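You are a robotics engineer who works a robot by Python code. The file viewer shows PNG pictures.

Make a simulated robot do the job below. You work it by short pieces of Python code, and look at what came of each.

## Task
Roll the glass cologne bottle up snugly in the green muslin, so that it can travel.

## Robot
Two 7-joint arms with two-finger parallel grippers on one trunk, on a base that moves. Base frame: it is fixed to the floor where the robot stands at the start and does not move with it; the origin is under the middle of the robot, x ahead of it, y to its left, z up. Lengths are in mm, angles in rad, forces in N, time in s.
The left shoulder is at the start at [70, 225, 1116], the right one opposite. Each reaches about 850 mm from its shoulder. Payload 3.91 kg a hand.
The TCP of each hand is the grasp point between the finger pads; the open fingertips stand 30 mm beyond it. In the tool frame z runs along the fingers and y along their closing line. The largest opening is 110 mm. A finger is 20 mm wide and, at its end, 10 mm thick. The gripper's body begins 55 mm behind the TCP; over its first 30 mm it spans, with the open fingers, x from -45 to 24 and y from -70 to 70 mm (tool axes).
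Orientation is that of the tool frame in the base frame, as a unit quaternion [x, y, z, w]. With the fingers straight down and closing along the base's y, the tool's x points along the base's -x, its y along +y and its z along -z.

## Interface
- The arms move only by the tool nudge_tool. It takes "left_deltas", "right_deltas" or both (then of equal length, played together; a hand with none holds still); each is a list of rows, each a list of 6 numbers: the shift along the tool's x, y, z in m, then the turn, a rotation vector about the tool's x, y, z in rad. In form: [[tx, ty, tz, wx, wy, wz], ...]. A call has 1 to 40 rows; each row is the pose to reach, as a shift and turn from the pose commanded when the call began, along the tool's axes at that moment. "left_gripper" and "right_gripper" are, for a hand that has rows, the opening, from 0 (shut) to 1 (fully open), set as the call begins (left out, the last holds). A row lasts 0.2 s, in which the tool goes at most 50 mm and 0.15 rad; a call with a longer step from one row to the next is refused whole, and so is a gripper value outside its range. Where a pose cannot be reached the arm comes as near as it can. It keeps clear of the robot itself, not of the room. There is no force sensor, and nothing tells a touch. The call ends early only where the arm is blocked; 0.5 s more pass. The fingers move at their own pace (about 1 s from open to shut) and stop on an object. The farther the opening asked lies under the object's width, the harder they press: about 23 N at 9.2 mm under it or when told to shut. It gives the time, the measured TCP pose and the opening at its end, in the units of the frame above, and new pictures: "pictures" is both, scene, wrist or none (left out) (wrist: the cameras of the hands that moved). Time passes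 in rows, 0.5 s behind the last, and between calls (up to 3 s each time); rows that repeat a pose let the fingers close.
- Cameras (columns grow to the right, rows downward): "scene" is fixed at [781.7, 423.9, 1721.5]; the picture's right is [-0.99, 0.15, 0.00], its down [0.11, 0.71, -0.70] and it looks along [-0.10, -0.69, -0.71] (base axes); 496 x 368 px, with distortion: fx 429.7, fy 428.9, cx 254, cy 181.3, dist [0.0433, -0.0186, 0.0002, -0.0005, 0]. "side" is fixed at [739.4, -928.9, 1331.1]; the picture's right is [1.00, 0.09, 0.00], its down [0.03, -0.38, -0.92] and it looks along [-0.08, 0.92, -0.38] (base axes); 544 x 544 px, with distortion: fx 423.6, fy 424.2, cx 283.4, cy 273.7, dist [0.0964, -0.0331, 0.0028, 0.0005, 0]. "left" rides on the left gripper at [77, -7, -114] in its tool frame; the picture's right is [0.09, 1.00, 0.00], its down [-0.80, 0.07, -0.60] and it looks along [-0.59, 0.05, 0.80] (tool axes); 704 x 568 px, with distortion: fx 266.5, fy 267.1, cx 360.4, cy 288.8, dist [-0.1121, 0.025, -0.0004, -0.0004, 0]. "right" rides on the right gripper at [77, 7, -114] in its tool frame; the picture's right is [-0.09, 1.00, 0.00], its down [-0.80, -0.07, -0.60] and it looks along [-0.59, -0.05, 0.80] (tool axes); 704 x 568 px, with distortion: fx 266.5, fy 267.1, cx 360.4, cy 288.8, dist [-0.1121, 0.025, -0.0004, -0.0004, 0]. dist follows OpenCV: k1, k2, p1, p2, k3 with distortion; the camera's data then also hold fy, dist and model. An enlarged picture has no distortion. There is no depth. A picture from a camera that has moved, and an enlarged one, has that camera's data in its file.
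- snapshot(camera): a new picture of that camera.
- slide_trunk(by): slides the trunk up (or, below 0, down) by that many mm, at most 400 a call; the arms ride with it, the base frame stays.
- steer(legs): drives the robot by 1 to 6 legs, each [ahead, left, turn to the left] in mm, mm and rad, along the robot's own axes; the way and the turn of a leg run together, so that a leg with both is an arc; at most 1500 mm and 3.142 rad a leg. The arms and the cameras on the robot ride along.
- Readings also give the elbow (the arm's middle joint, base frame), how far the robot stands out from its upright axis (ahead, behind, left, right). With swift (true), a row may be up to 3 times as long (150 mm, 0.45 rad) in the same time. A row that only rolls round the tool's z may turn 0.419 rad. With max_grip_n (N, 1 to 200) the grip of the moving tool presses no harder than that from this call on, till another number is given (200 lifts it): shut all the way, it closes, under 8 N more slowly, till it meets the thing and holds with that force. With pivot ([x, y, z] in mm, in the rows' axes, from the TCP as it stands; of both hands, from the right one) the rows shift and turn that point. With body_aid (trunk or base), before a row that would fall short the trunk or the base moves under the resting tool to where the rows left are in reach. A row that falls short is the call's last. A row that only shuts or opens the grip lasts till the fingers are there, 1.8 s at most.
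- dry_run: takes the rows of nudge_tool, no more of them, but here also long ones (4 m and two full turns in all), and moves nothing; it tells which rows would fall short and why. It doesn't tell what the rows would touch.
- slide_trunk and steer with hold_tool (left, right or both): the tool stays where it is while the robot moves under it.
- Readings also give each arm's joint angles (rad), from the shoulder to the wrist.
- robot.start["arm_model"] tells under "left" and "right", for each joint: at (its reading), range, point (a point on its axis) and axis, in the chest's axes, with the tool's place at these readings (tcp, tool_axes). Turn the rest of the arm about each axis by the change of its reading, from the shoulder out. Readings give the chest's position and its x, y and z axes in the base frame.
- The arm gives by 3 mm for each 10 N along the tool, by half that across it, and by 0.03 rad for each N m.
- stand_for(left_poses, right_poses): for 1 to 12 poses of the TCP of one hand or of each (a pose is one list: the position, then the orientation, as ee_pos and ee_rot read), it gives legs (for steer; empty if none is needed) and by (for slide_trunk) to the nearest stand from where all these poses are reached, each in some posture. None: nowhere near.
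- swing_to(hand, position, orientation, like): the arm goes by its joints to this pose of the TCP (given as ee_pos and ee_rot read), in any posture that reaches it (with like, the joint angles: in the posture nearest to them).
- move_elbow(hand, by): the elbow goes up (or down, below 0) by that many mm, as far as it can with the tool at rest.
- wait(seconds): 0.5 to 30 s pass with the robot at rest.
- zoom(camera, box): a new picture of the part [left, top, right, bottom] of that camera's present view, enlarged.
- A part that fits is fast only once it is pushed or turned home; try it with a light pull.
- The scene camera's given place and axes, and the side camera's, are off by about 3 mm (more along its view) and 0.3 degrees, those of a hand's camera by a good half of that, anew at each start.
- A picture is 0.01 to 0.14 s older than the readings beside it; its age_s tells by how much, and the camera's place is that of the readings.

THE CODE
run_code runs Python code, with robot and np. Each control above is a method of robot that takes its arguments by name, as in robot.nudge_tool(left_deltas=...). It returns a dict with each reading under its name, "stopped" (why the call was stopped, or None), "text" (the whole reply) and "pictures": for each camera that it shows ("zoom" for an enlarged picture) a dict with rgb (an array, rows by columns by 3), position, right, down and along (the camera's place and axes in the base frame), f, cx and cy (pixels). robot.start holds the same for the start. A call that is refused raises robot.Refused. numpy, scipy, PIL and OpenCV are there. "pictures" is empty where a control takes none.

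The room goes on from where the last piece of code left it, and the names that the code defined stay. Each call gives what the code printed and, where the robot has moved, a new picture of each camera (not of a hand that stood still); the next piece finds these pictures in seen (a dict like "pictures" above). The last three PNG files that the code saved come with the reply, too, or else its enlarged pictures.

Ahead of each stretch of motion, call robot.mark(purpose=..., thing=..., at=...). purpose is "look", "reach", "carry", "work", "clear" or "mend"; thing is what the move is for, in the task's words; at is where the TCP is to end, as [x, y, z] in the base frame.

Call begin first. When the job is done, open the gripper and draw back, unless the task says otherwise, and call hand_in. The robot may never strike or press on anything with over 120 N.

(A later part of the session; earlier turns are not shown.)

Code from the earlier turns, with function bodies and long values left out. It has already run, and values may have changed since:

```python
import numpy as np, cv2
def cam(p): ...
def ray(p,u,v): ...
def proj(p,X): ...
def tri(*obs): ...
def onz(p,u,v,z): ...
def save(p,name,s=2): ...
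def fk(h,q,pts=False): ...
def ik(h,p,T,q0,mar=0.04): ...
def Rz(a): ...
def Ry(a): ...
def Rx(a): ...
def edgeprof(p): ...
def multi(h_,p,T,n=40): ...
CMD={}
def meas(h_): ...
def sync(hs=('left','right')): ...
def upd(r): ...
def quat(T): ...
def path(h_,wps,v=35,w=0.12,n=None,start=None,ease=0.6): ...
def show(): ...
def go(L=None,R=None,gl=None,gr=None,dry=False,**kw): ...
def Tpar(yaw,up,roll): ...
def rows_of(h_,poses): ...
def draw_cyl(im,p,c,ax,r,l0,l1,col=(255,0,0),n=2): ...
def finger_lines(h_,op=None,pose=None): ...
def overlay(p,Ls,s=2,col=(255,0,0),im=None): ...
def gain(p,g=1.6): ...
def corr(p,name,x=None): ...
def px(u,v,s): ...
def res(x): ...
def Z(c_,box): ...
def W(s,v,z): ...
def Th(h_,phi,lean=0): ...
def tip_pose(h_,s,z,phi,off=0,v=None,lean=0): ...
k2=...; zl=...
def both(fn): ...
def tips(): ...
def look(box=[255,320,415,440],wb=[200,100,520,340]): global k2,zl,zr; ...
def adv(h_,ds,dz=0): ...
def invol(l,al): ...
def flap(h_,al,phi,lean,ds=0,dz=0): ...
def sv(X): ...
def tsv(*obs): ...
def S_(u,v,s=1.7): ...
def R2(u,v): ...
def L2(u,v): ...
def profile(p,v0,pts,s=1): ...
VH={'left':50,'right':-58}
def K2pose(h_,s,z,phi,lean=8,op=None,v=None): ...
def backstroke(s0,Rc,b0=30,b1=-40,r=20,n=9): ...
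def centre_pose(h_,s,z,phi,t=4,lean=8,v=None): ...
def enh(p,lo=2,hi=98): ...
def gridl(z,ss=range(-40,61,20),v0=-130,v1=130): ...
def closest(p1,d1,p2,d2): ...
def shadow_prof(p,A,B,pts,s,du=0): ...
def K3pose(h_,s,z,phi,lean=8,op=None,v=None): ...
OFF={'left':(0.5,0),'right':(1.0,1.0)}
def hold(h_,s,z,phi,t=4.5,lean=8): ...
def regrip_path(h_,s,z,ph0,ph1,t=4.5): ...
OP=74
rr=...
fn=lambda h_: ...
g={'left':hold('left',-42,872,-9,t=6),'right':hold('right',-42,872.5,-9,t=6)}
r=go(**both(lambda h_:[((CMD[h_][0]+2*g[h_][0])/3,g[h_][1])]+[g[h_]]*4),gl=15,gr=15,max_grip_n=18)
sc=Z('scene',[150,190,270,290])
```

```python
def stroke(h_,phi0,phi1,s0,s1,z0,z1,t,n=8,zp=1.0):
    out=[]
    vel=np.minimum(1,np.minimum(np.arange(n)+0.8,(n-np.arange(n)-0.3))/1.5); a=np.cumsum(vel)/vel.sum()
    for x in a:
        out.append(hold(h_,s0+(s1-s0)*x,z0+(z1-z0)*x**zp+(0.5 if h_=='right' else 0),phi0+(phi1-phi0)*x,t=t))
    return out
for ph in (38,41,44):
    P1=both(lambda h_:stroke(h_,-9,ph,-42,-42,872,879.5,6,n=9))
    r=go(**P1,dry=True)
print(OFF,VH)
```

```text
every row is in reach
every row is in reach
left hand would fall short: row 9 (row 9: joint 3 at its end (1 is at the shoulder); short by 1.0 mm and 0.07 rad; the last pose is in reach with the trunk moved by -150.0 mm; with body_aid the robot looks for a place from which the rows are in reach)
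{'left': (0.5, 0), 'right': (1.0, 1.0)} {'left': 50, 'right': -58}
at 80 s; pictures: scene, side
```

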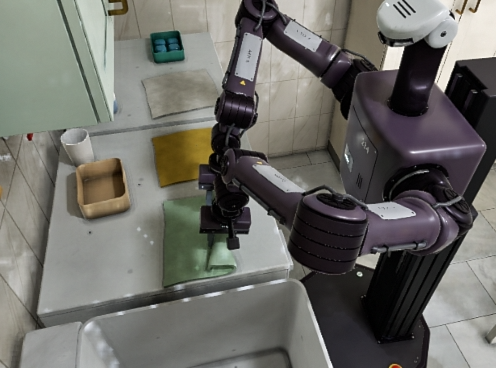

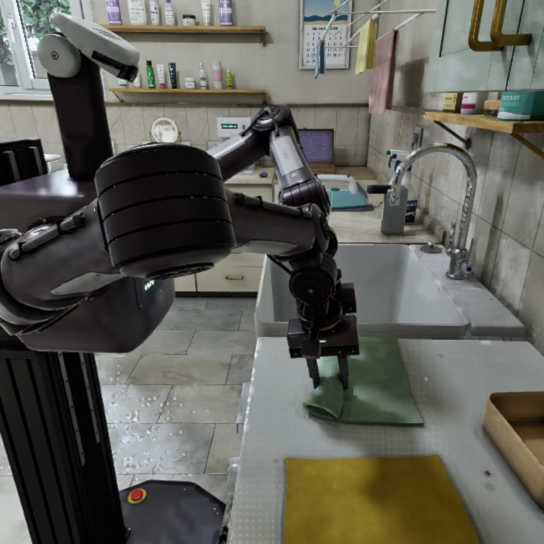

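```python
P1=both(lambda h_:stroke(h_,-9,39,-42,-42,872,879.5,6,n=9))
robot.mark(purpose='work',thing='glass cologne bottle in the green muslin',at=[float(x) for x in P1['R'][-1][0]])
r=go(**P1)
tips()
look([265,320,405,440])
sc=Z('scene',[150,190,270,290]);save(sc,'f.png',1.8)
```

```text
left [ 788.8 -207.4  897.8] err [ 0.5 -1.1 -0.2] [-0.002 -0.005  0.001] open 34.8 q [ 2.   -0.1  -2.51  1.11 -1.17  1.46  0.97] elb [660.4, -60.2, 1223.9]
right [ 782.5 -322.5  899.1] err [-0.3 -1.6 -0.4] [-0.002 -0.003  0.001] open 36.7 q [ 2.    0.06 -2.42  1.21 -1.24  1.35  1.  ] elb [663.9, -476.0, 1226.9]
t 81.8 chest [318.6, -248.4, 1114.9] stopped None
left rear pad tip s,v,z [-58.1  48.1 885.5] front [-31.   48.1 863.7]
right rear pad tip s,v,z [-59.2 -58.8 887.4] front [-30.6 -58.8 864.4]
at 82 s; pictures: scene, right, left, side, d.png, e.png, f.png
```

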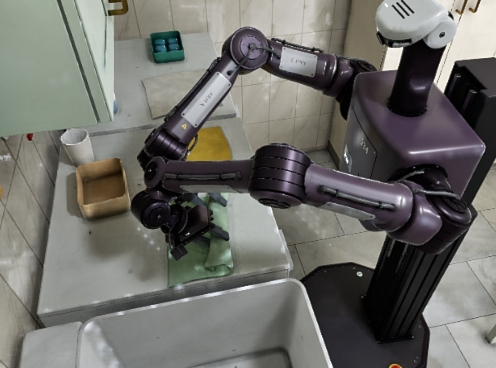

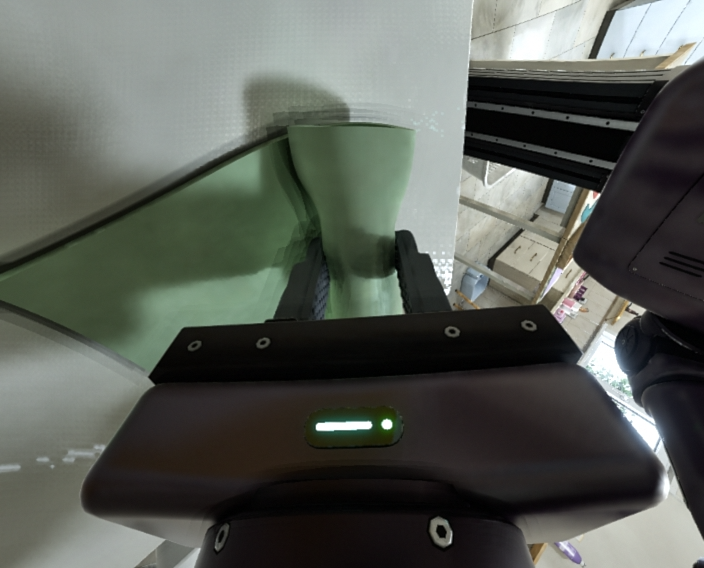

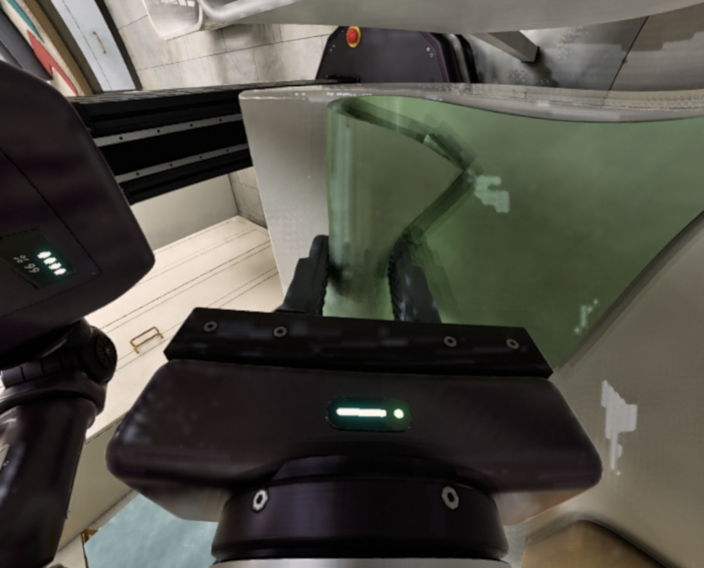

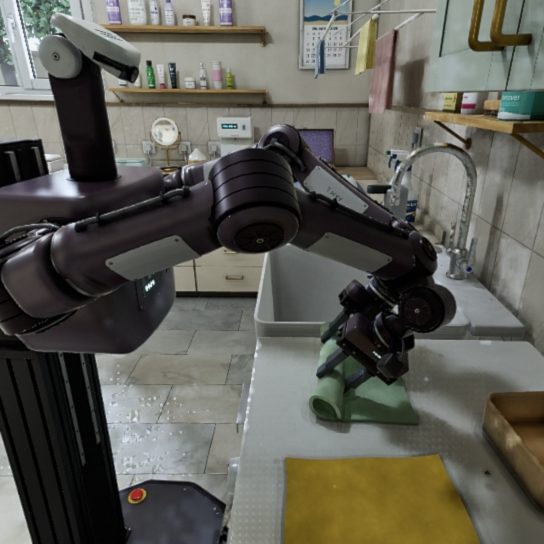

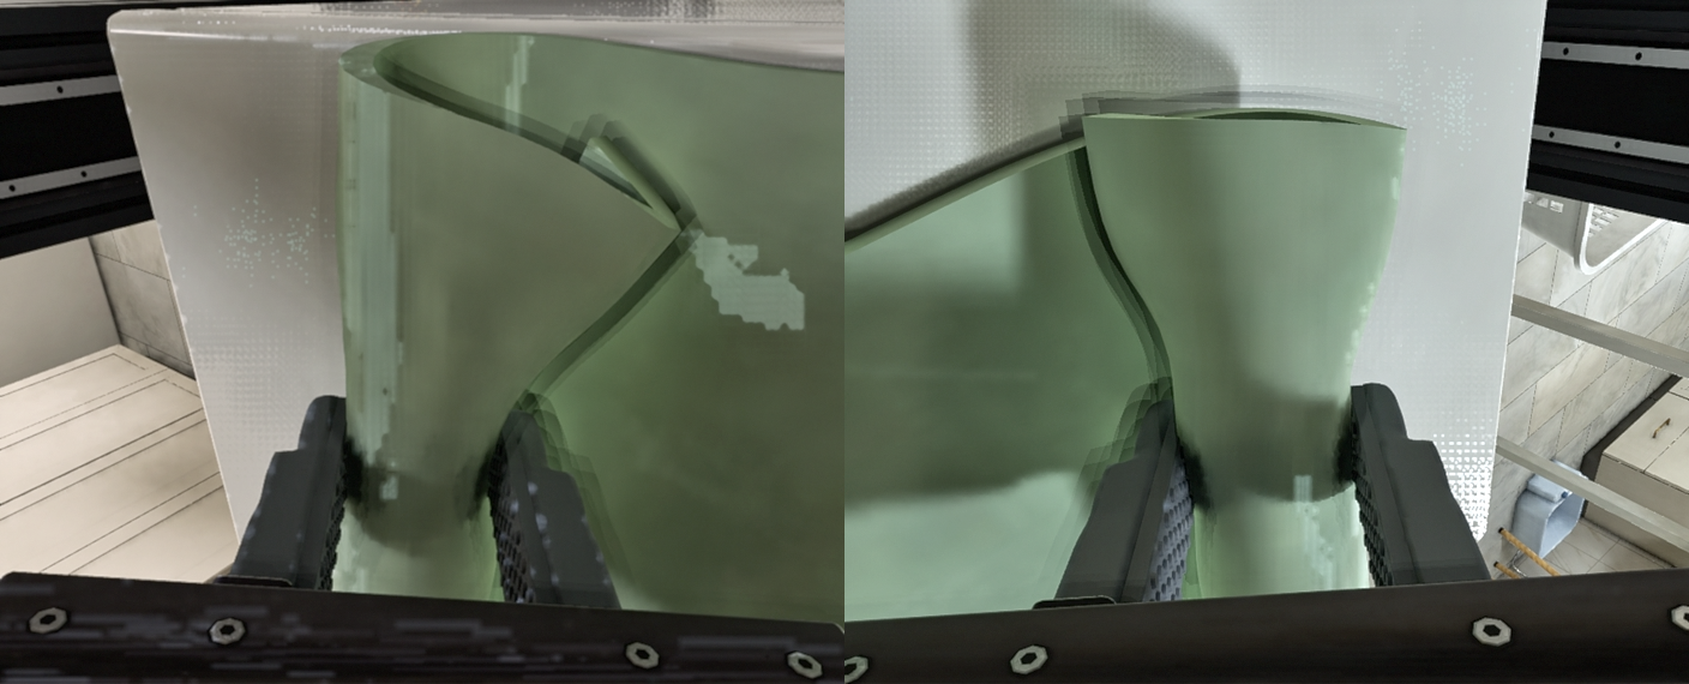

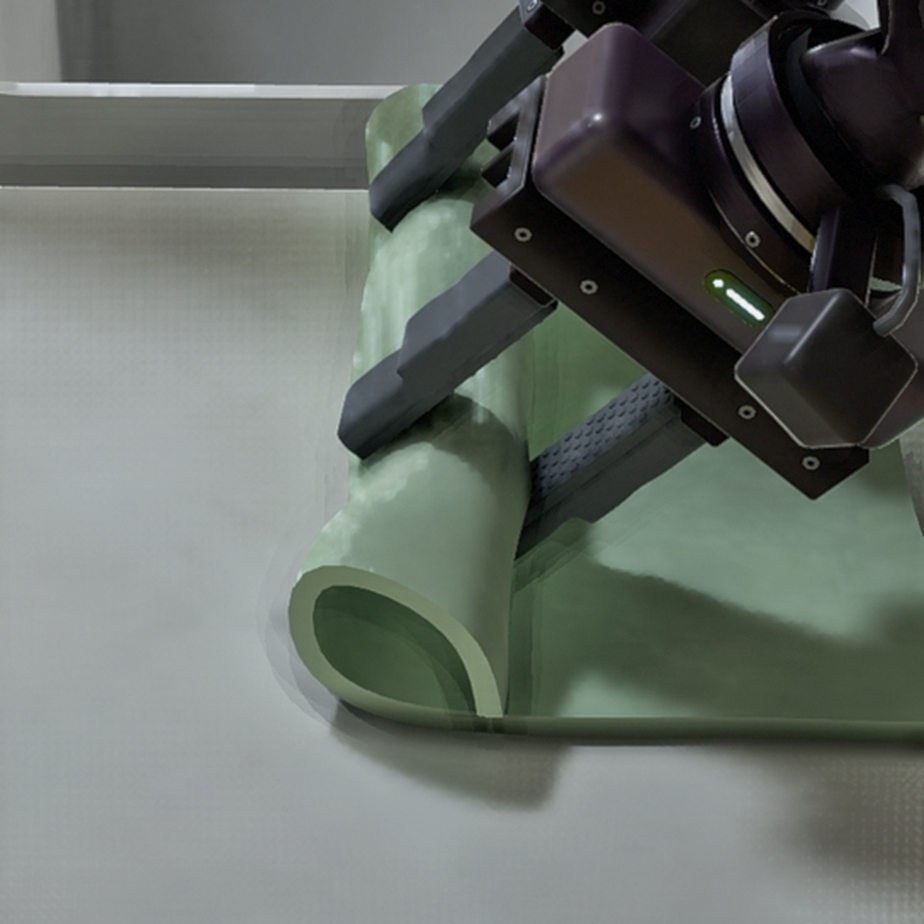

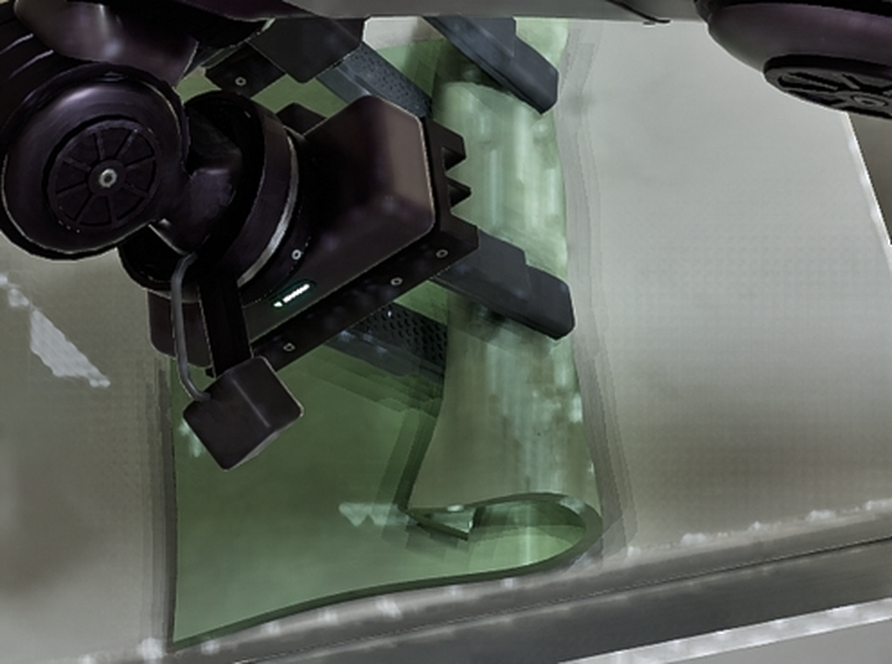

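```python
def regrip_open(h_,s,z,phi0,t0=6):
    return [hold(h_,s,z+1,phi0,t=t0),hold(h_,s,z+2,phi0,t=t0),hold(h_,s,z+2,phi0,t=t0-0.5),hold(h_,s,z+2,phi0-2,t=t0-5),hold(h_,s,z+1.5,phi0-6,t=t0-10)]
def regrip_swing(h_,s,z0,z1,phi0,phi1,t0=-4,t1=6.5):
    n=int(np.ceil(abs(phi1-phi0)/7.5))+1
    vel=np.minimum(1,np.minimum(np.arange(n)+1.0,(n-np.arange(n)-0.3))/1.5); a=np.cumsum(vel)/vel.sum()
    return [hold(h_,s,z0+(z1-z0)*x,phi0+(phi1-phi0)*x,t=t0+(t1-t0)*max(0,(x-0.3)/0.7)**1.5) for x in a]
A=regrip_open('left',-42,879.5,39);B=regrip_swing('left',-42,881,878,33,-22)
r=go(L=A+B,dry=True)
if 'every row' in r['text']:
    robot.mark(purpose='reach',thing='glass cologne bottle in the green muslin',at=[float(x) for x in B[-1][0]])
    go(L=A,gl=50)
    go(L=B,gl=66)
    tips()
    look([265,320,405,440])
    sc=Z('scene',[150,190,270,290]);save(sc,'f.png',1.8)
```

```text
every row is in reach
left [ 792.  -207.1  909.3] err [ 0.3 -2.   0.1] [-0.001  0.003  0.001] open 50.1 q [ 2.03 -0.02 -2.38  1.18 -1.22  1.3   1.  ] elb [661.4, -39.0, 1234.4]
right [ 782.1 -322.3  899. ] err [-0.7 -1.4 -0.5] [-0.003 -0.002  0.002] open 36.6 q [ 2.    0.06 -2.42  1.21 -1.24  1.34  1.  ] elb [663.9, -476.0, 1226.9]
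t 83.2 chest [318.3, -248.2, 1114.9] stopped None
left [ 764.3 -206.6  899.8] err [-0.3 -1.4  0.2] [ 0.001 -0.007  0.007] open 65.8 q [ 2.15  0.45 -2.07  2.13 -0.97 -0.07  1.57] elb [621.6, 94.9, 1258.3]
right [ 782.4 -322.4  898.8] err [-0.4 -1.5 -0.7] [-0.001 -0.001  0.002] open 36.6 q [ 1.99  0.06 -2.42  1.2  -1.24  1.34  1.  ] elb [663.4, -476.1, 1226.6]
t 85.5 chest [317.6, -248.3, 1117.2] stopped None
left rear pad tip s,v,z [-69.5  47.6 859.8] front [ -8.7  48.  884.9]
right rear pad tip s,v,z [-59.3 -58.8 887.2] front [-30.8 -58.7 864.2]
at 85 s; pictures: scene, left, side, d.png, e.png, f.png
```

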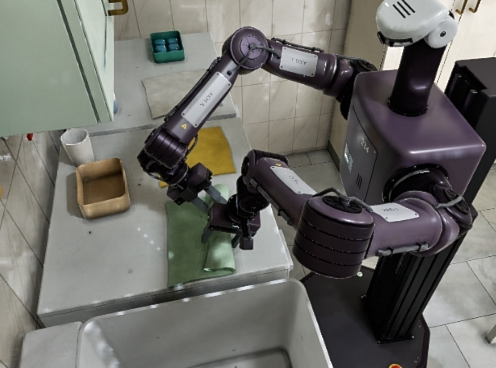

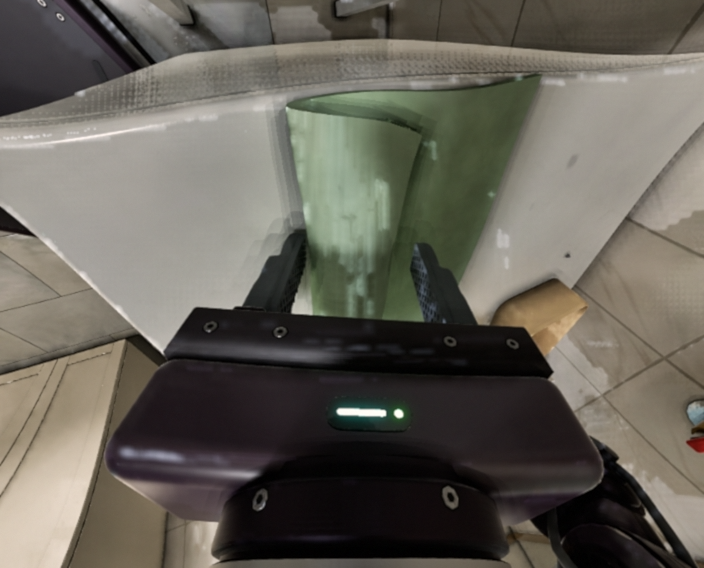

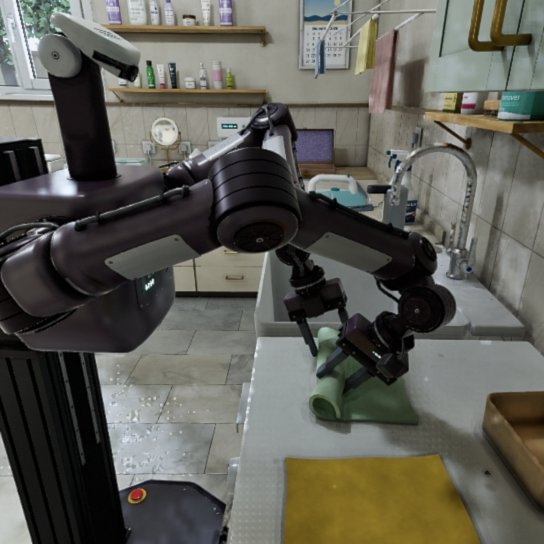

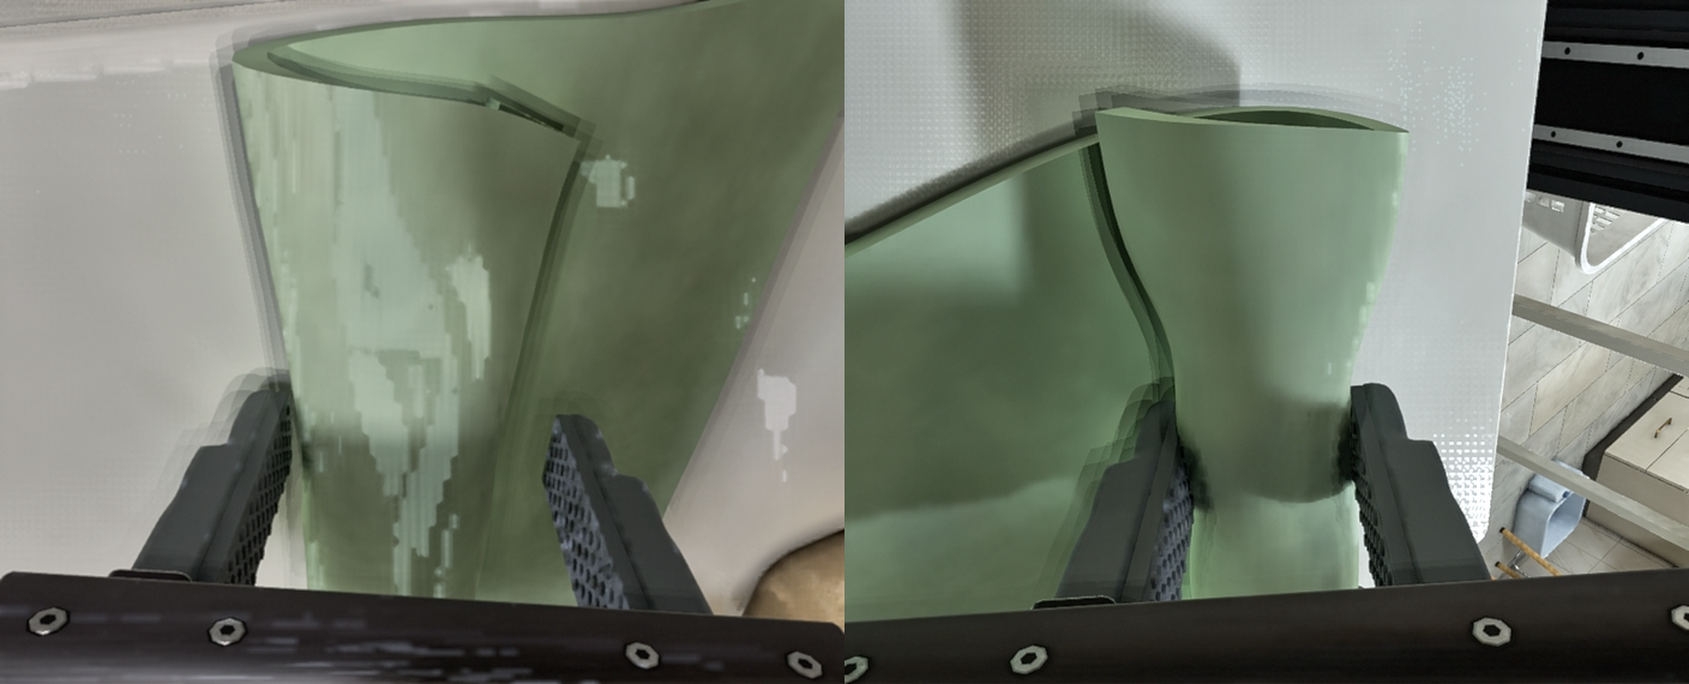

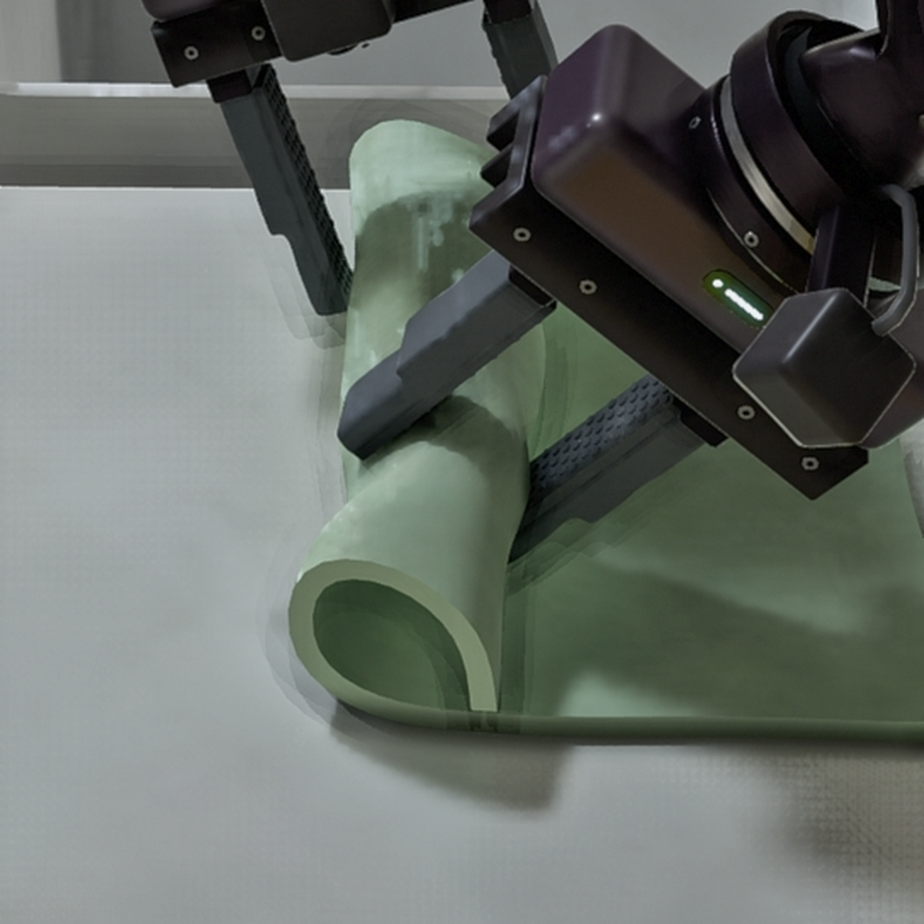

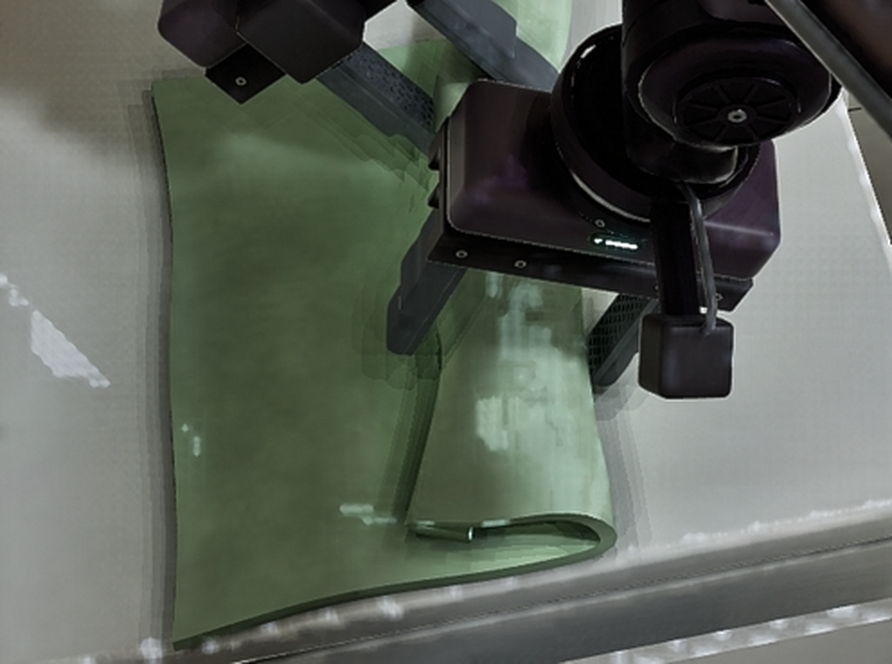

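```python
def ring(s,v,z,r,n=36):
    a=np.linspace(0,2*np.pi,n+1);P=[W(s+r*np.sin(x),v,z+r*np.cos(x)) for x in a];return list(zip(P[:-1],P[1:]))
def sil(p,A,B,r):
    o=np.array(p['position']);ax=(B-A)/np.linalg.norm(B-A);w=o-A;w=w-ax*(w@ax);d=np.linalg.norm(w);e1=w/d;e2=np.cross(ax,e1)
    c=r/d;s_=np.sqrt(1-c*c)
    return [(A+r*(c*e1+k*s_*e2),B+r*(c*e1+k*s_*e2)) for k in (1,-1)]
def drawroll(p,cands,s=1.5,g=1.25):
    im=None;q=gain(p,g)
    for (sl,zl_,sr,zr_,r),col in zip(cands,[(255,0,0),(0,0,255),(255,255,0)]):
        a=W(sr,-58,zr_);b=W(sl,50,zl_);f=lambda v:a+(b-a)*(v+58)/108
        im=overlay(q,sil(p,f(-78),f(78),r) if p is not zl else sil(p,f(20),f(78),r),s=s,col=col,im=im)
    return im
c=[(-42.5,879,-42.5,879,22),(-42.5,872,-42.5,879,22)]
save(drawroll(zl,c,1.5),'d.png',1);save(drawroll(k2,c,1.7),'e.png',1)
sc2=Z('scene',[185,225,255,285]);save(drawroll(sc2,c,1.8),'f.png',1)
```

```text
at 85 s; pictures: d.png, e.png, f.png
```

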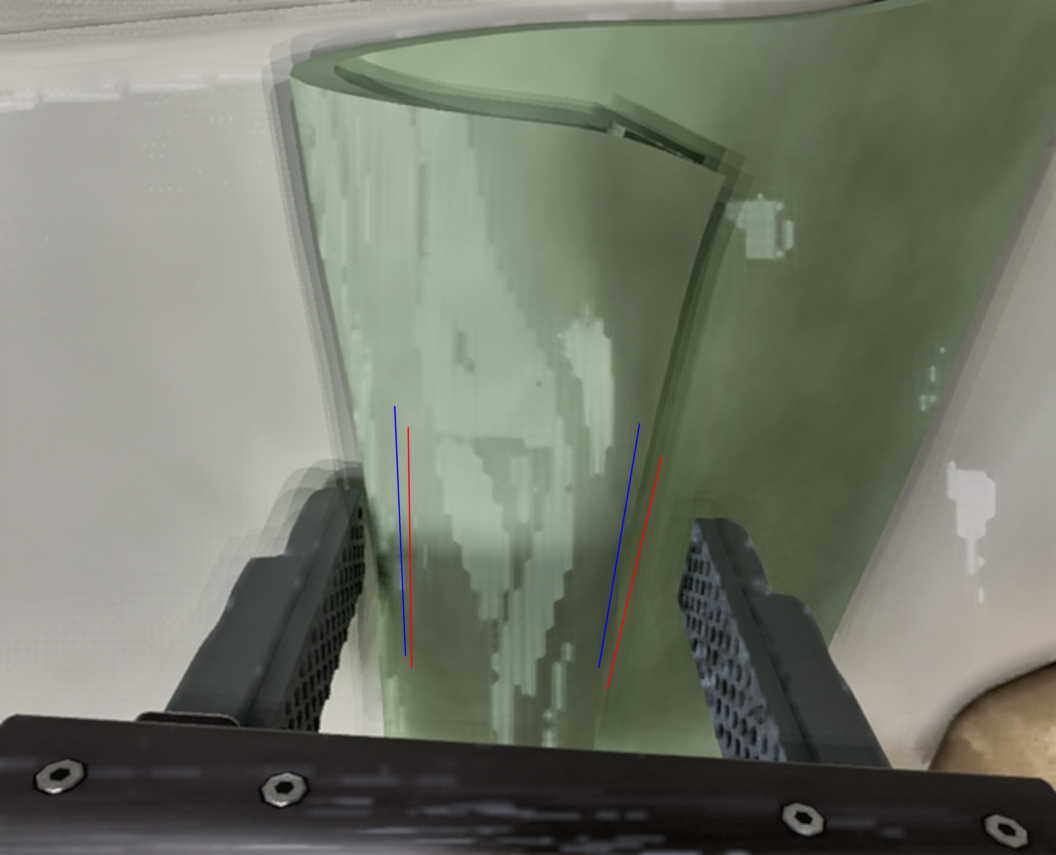

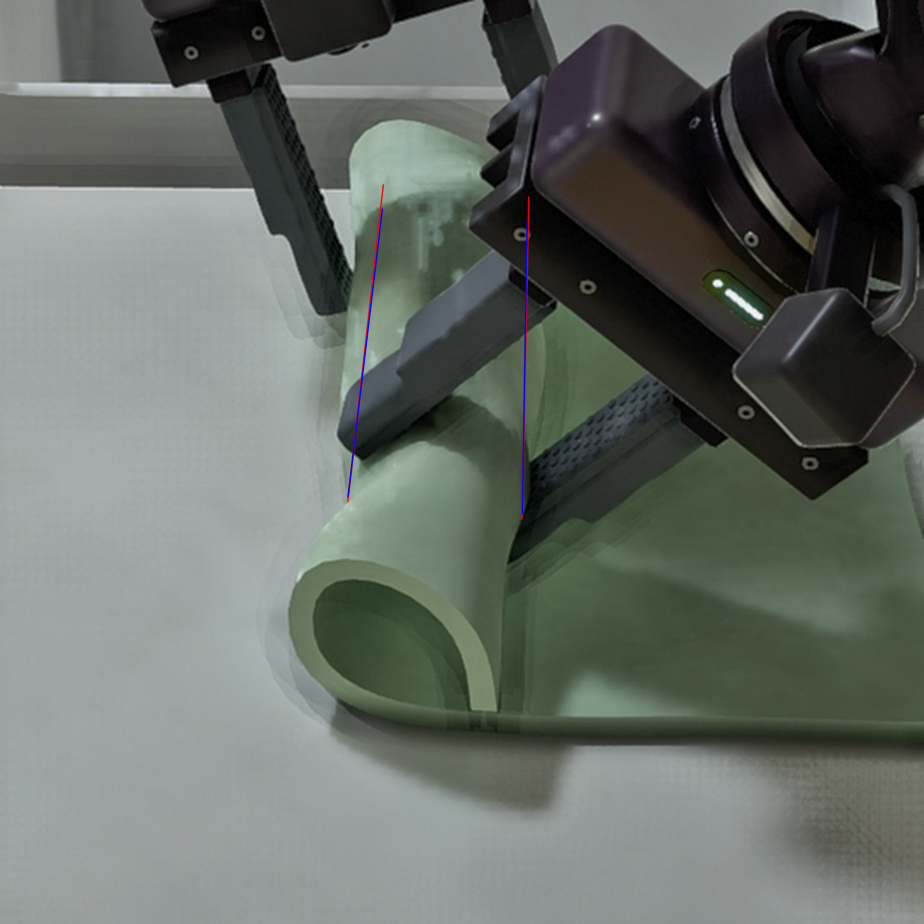

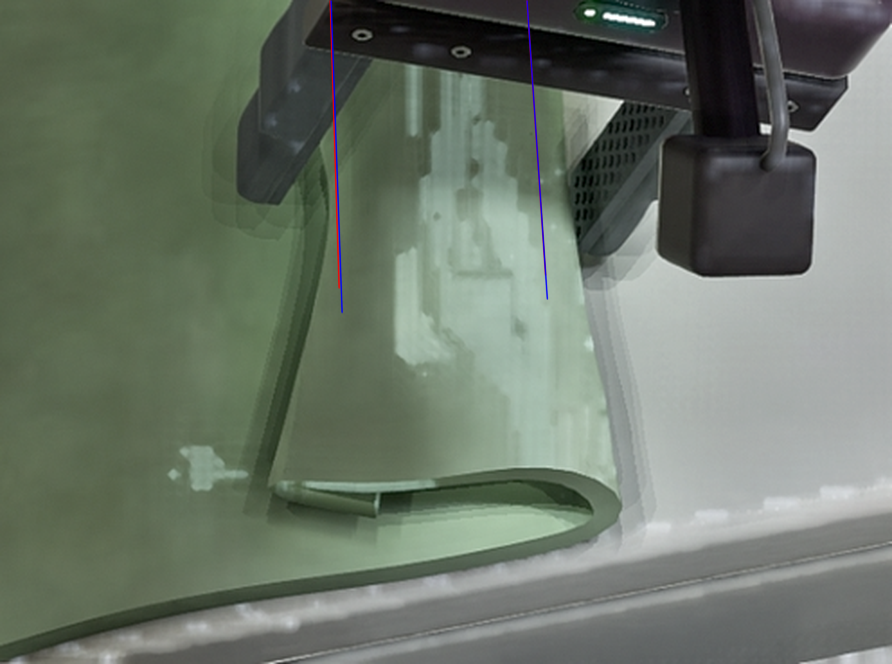

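```python
p=hold('left',-43,875.5,-22,t=6.5)
robot.mark(purpose='reach',thing='glass cologne bottle in the green muslin',at=[float(x) for x in p[0]])
go(L=[p])
go(L=[p],gl=0,max_grip_n=18)
tips()
look([265,320,405,440])
sc=Z('scene',[150,190,270,290]);save(sc,'f.png',1.8)
```

```text
left [ 760.8 -205.8  897.3] err [-2.8 -0.7  0.2] [ 0.002 -0.002  0.005] open 65.8 q [ 2.15  0.45 -2.08  2.14 -0.97 -0.08  1.57] elb [620.7, 93.8, 1257.8]
right [ 782.3 -322.2  898.9] err [-0.5 -1.3 -0.6] [-0.    -0.002  0.001] open 36.6 q [ 1.99  0.06 -2.42  1.2  -1.24  1.34  1.  ] elb [663.4, -476.1, 1226.6]
t 86.1 chest [317.5, -248.1, 1117.2] stopped None
left [ 760.7 -205.5  897. ] err [-2.9 -0.4 -0.1] [ 0.002 -0.002  0.002] open 34.1 q [ 2.14  0.45 -2.08  2.13 -0.97 -0.08  1.57] elb [621.4, 92.4, 1259.4]
right [ 782.7 -322.5  899.1] err [-0.1 -1.6 -0.4] [-0.002 -0.005 -0.003] open 36.6 q [ 1.99  0.06 -2.42  1.21 -1.24  1.34  1.  ] elb [662.9, -479.4, 1225.5]
t 87.7 chest [317.4, -248.2, 1117.2] stopped None
left rear pad tip s,v,z [-58.7  48.6 863.1] front [-27.1  48.7 875.9]
right rear pad tip s,v,z [-58.9 -58.7 887.4] front [-30.3 -58.8 864.5]
at 88 s; pictures: scene, left, side, d.png, e.png, f.png
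```

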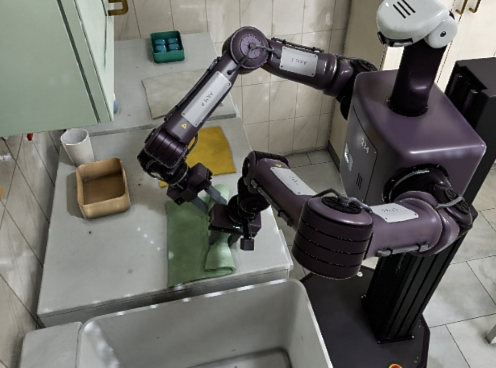

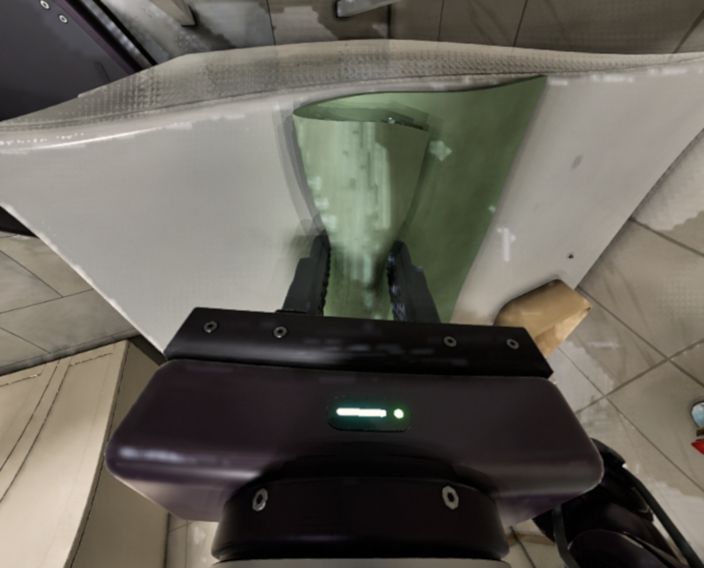

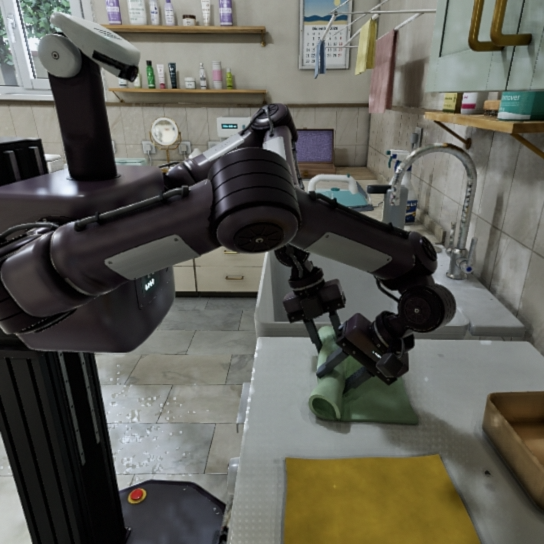

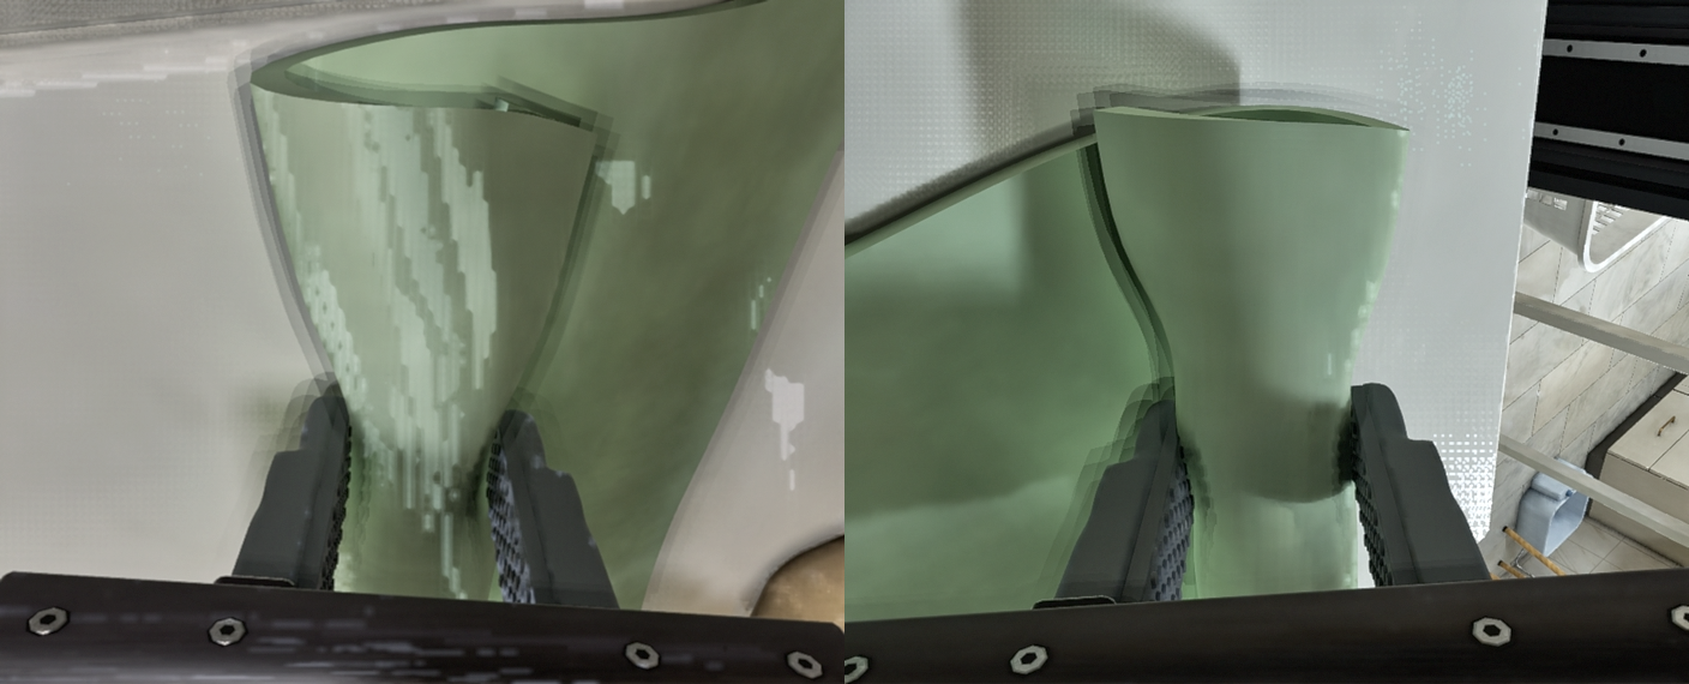

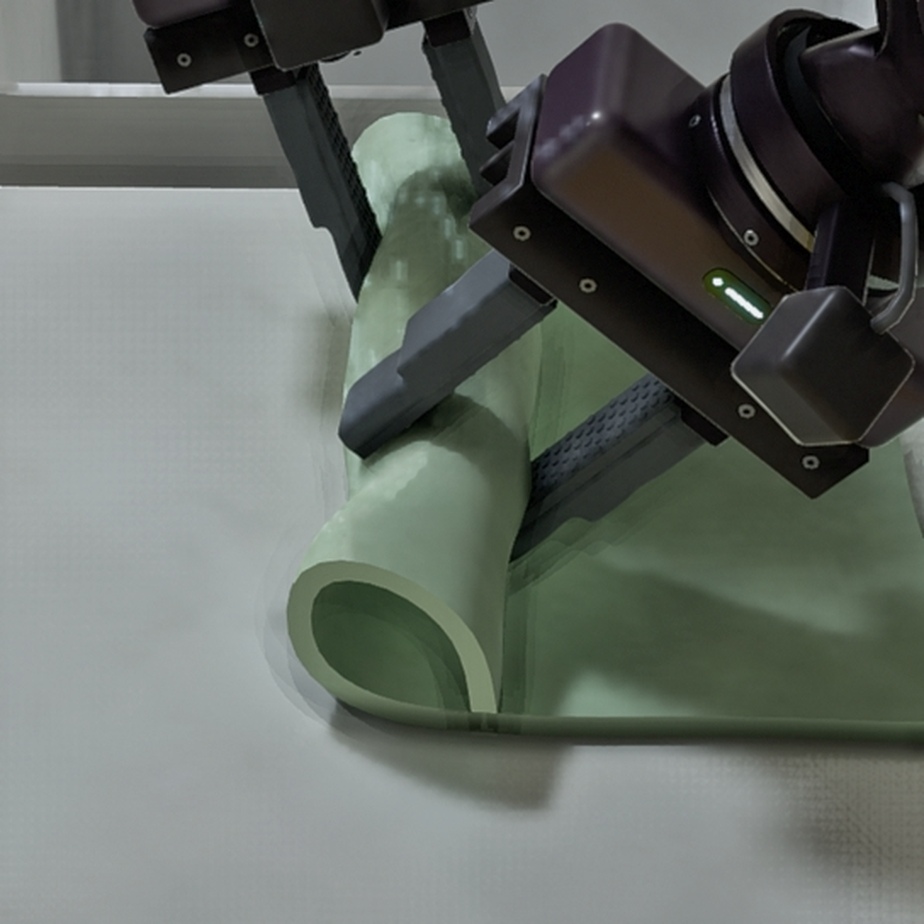

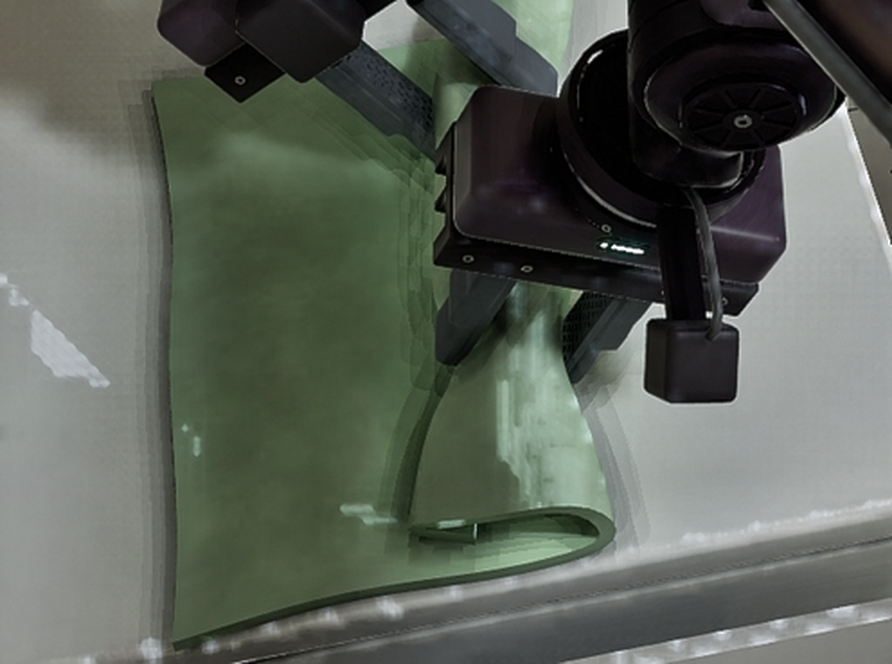

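```python
a=Z('left',[290,210,430,330]);b=Z('right',[290,210,430,330])
save(np.hstack([gain(a,1.6)['rgb'],gain(b,1.6)['rgb']]),'d.png',1.2)
k3=Z('side',[300,325,360,385]);save(gain(k3,1.4),'e.png',1.5)
sc2=Z('scene',[195,222,245,268]);save(gain(sc2,1.5),'f.png',1.8)
```

```text
at 88 s; pictures: d.png, e.png, f.png
```

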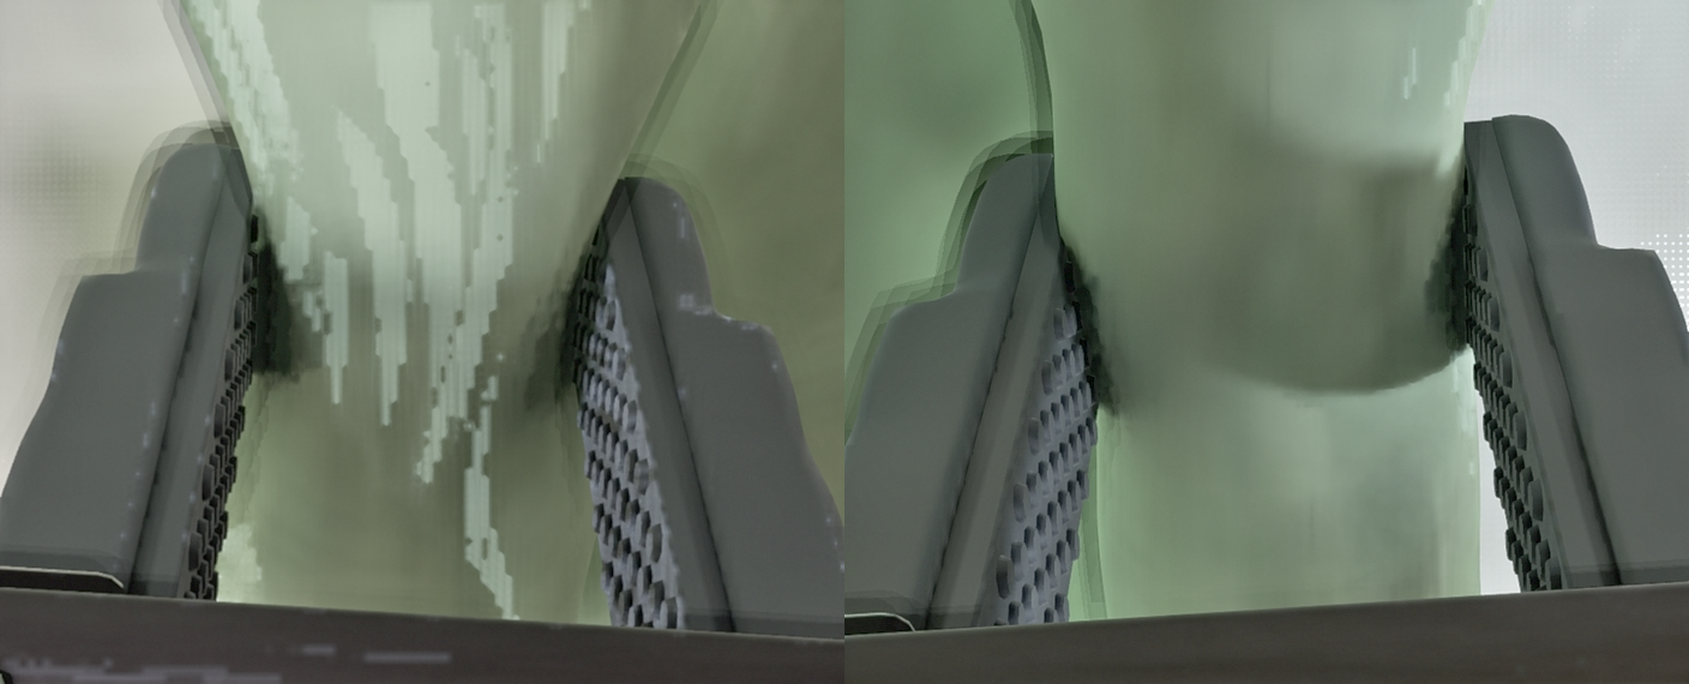

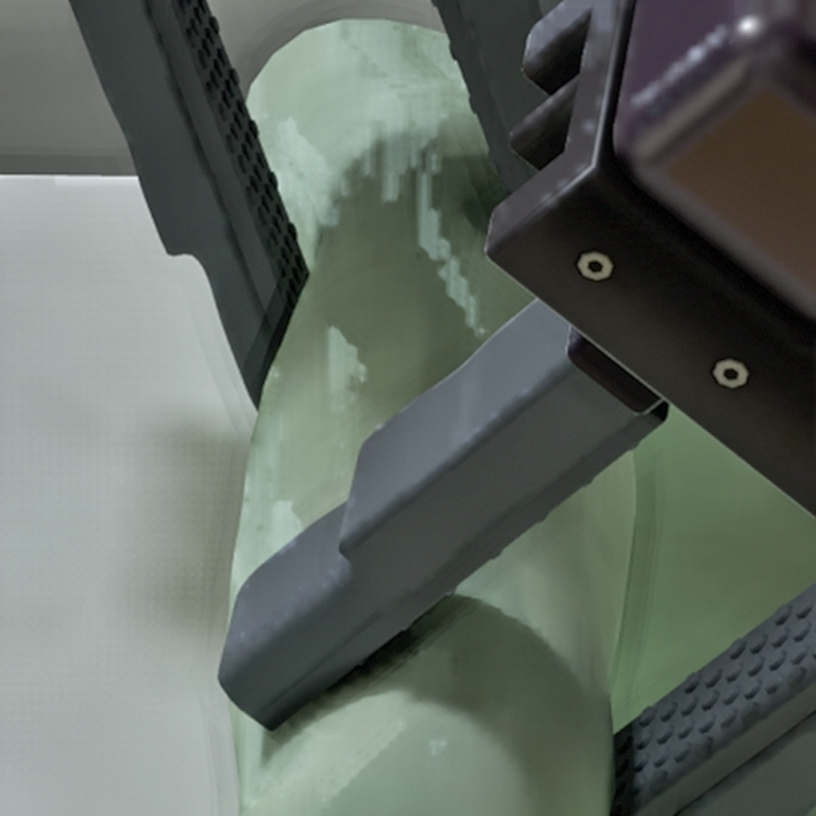

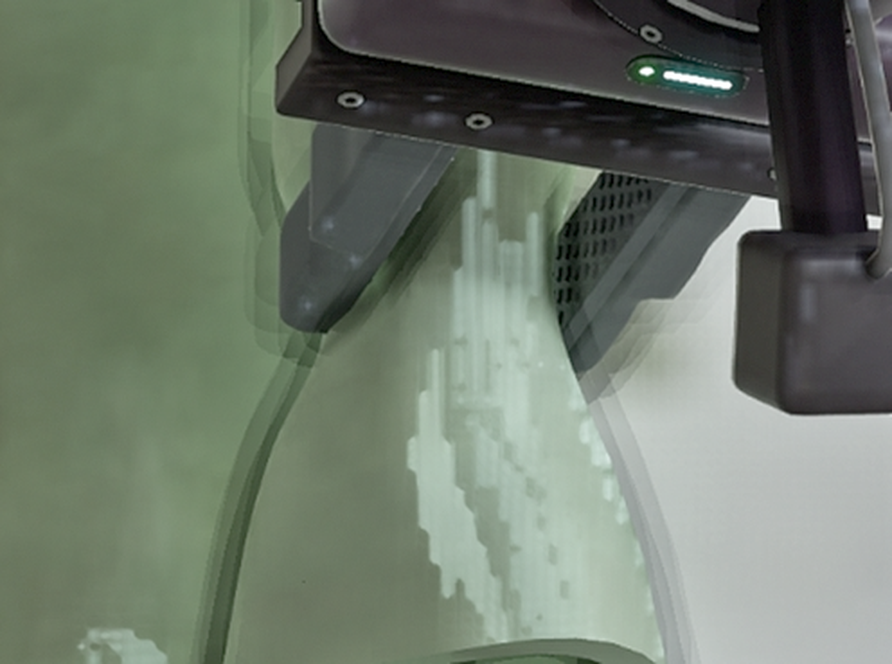

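```python
A=regrip_open('right',-42,880,39);B=regrip_swing('right',-42,881.5,874,33,-19,t1=6)
r=go(R=A+B,dry=True)
if 'every row' in r['text']:
    robot.mark(purpose='reach',thing='glass cologne bottle in the green muslin',at=[float(x) for x in B[-1][0]])
    go(R=A,gr=50)
    go(R=B,gr=66)
    tips()
    look([265,320,405,440])
    sc=Z('scene',[150,190,270,290]);save(sc,'f.png',1.8)
```

```text
every row is in reach
left [ 762.  -205.7  896.4] err [-1.6 -0.6 -0.7] [ 0.002 -0.002  0.005] open 34.2 q [ 2.14  0.45 -2.08  2.13 -0.96 -0.08  1.57] elb [621.2, 95.2, 1258.1]
right [ 785.8 -324.8  909.8] err [-0.3 -2.3 -0.9] [ 0.001  0.006 -0.004] open 49.9 q [ 2.02  0.15 -2.31  1.29 -1.25  1.19  1.05] elb [656.3, -501.2, 1236.8]
t 89.2 chest [317.4, -248.3, 1117.1] stopped None
left [ 762.  -206.   896.9] err [-1.6 -0.9 -0.2] [-0.001 -0.002  0.004] open 34.2 q [ 2.14  0.45 -2.07  2.13 -0.96 -0.08  1.57] elb [621.2, 95.2, 1258.1]
right [ 758.4 -319.7  896.1] err [-1.7  0.  -1.4] [-0.003  0.    -0.002] open 65.7 q [ 2.14  0.53 -2.07  2.15 -1.02 -0.04  1.6 ] elb [614.1, -608.0, 1250.9]
t 91.1 chest [317.8, -246.6, 1116.1] stopped None
left rear pad tip s,v,z [-57.5  48.1 862.9] front [-25.8  48.2 875.8]
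right rear pad tip s,v,z [-71.8 -57.3 857.3] front [ -9.7 -57.4 878.7]
at 91 s; pictures: scene, right, side, d.png, e.png, f.png
```

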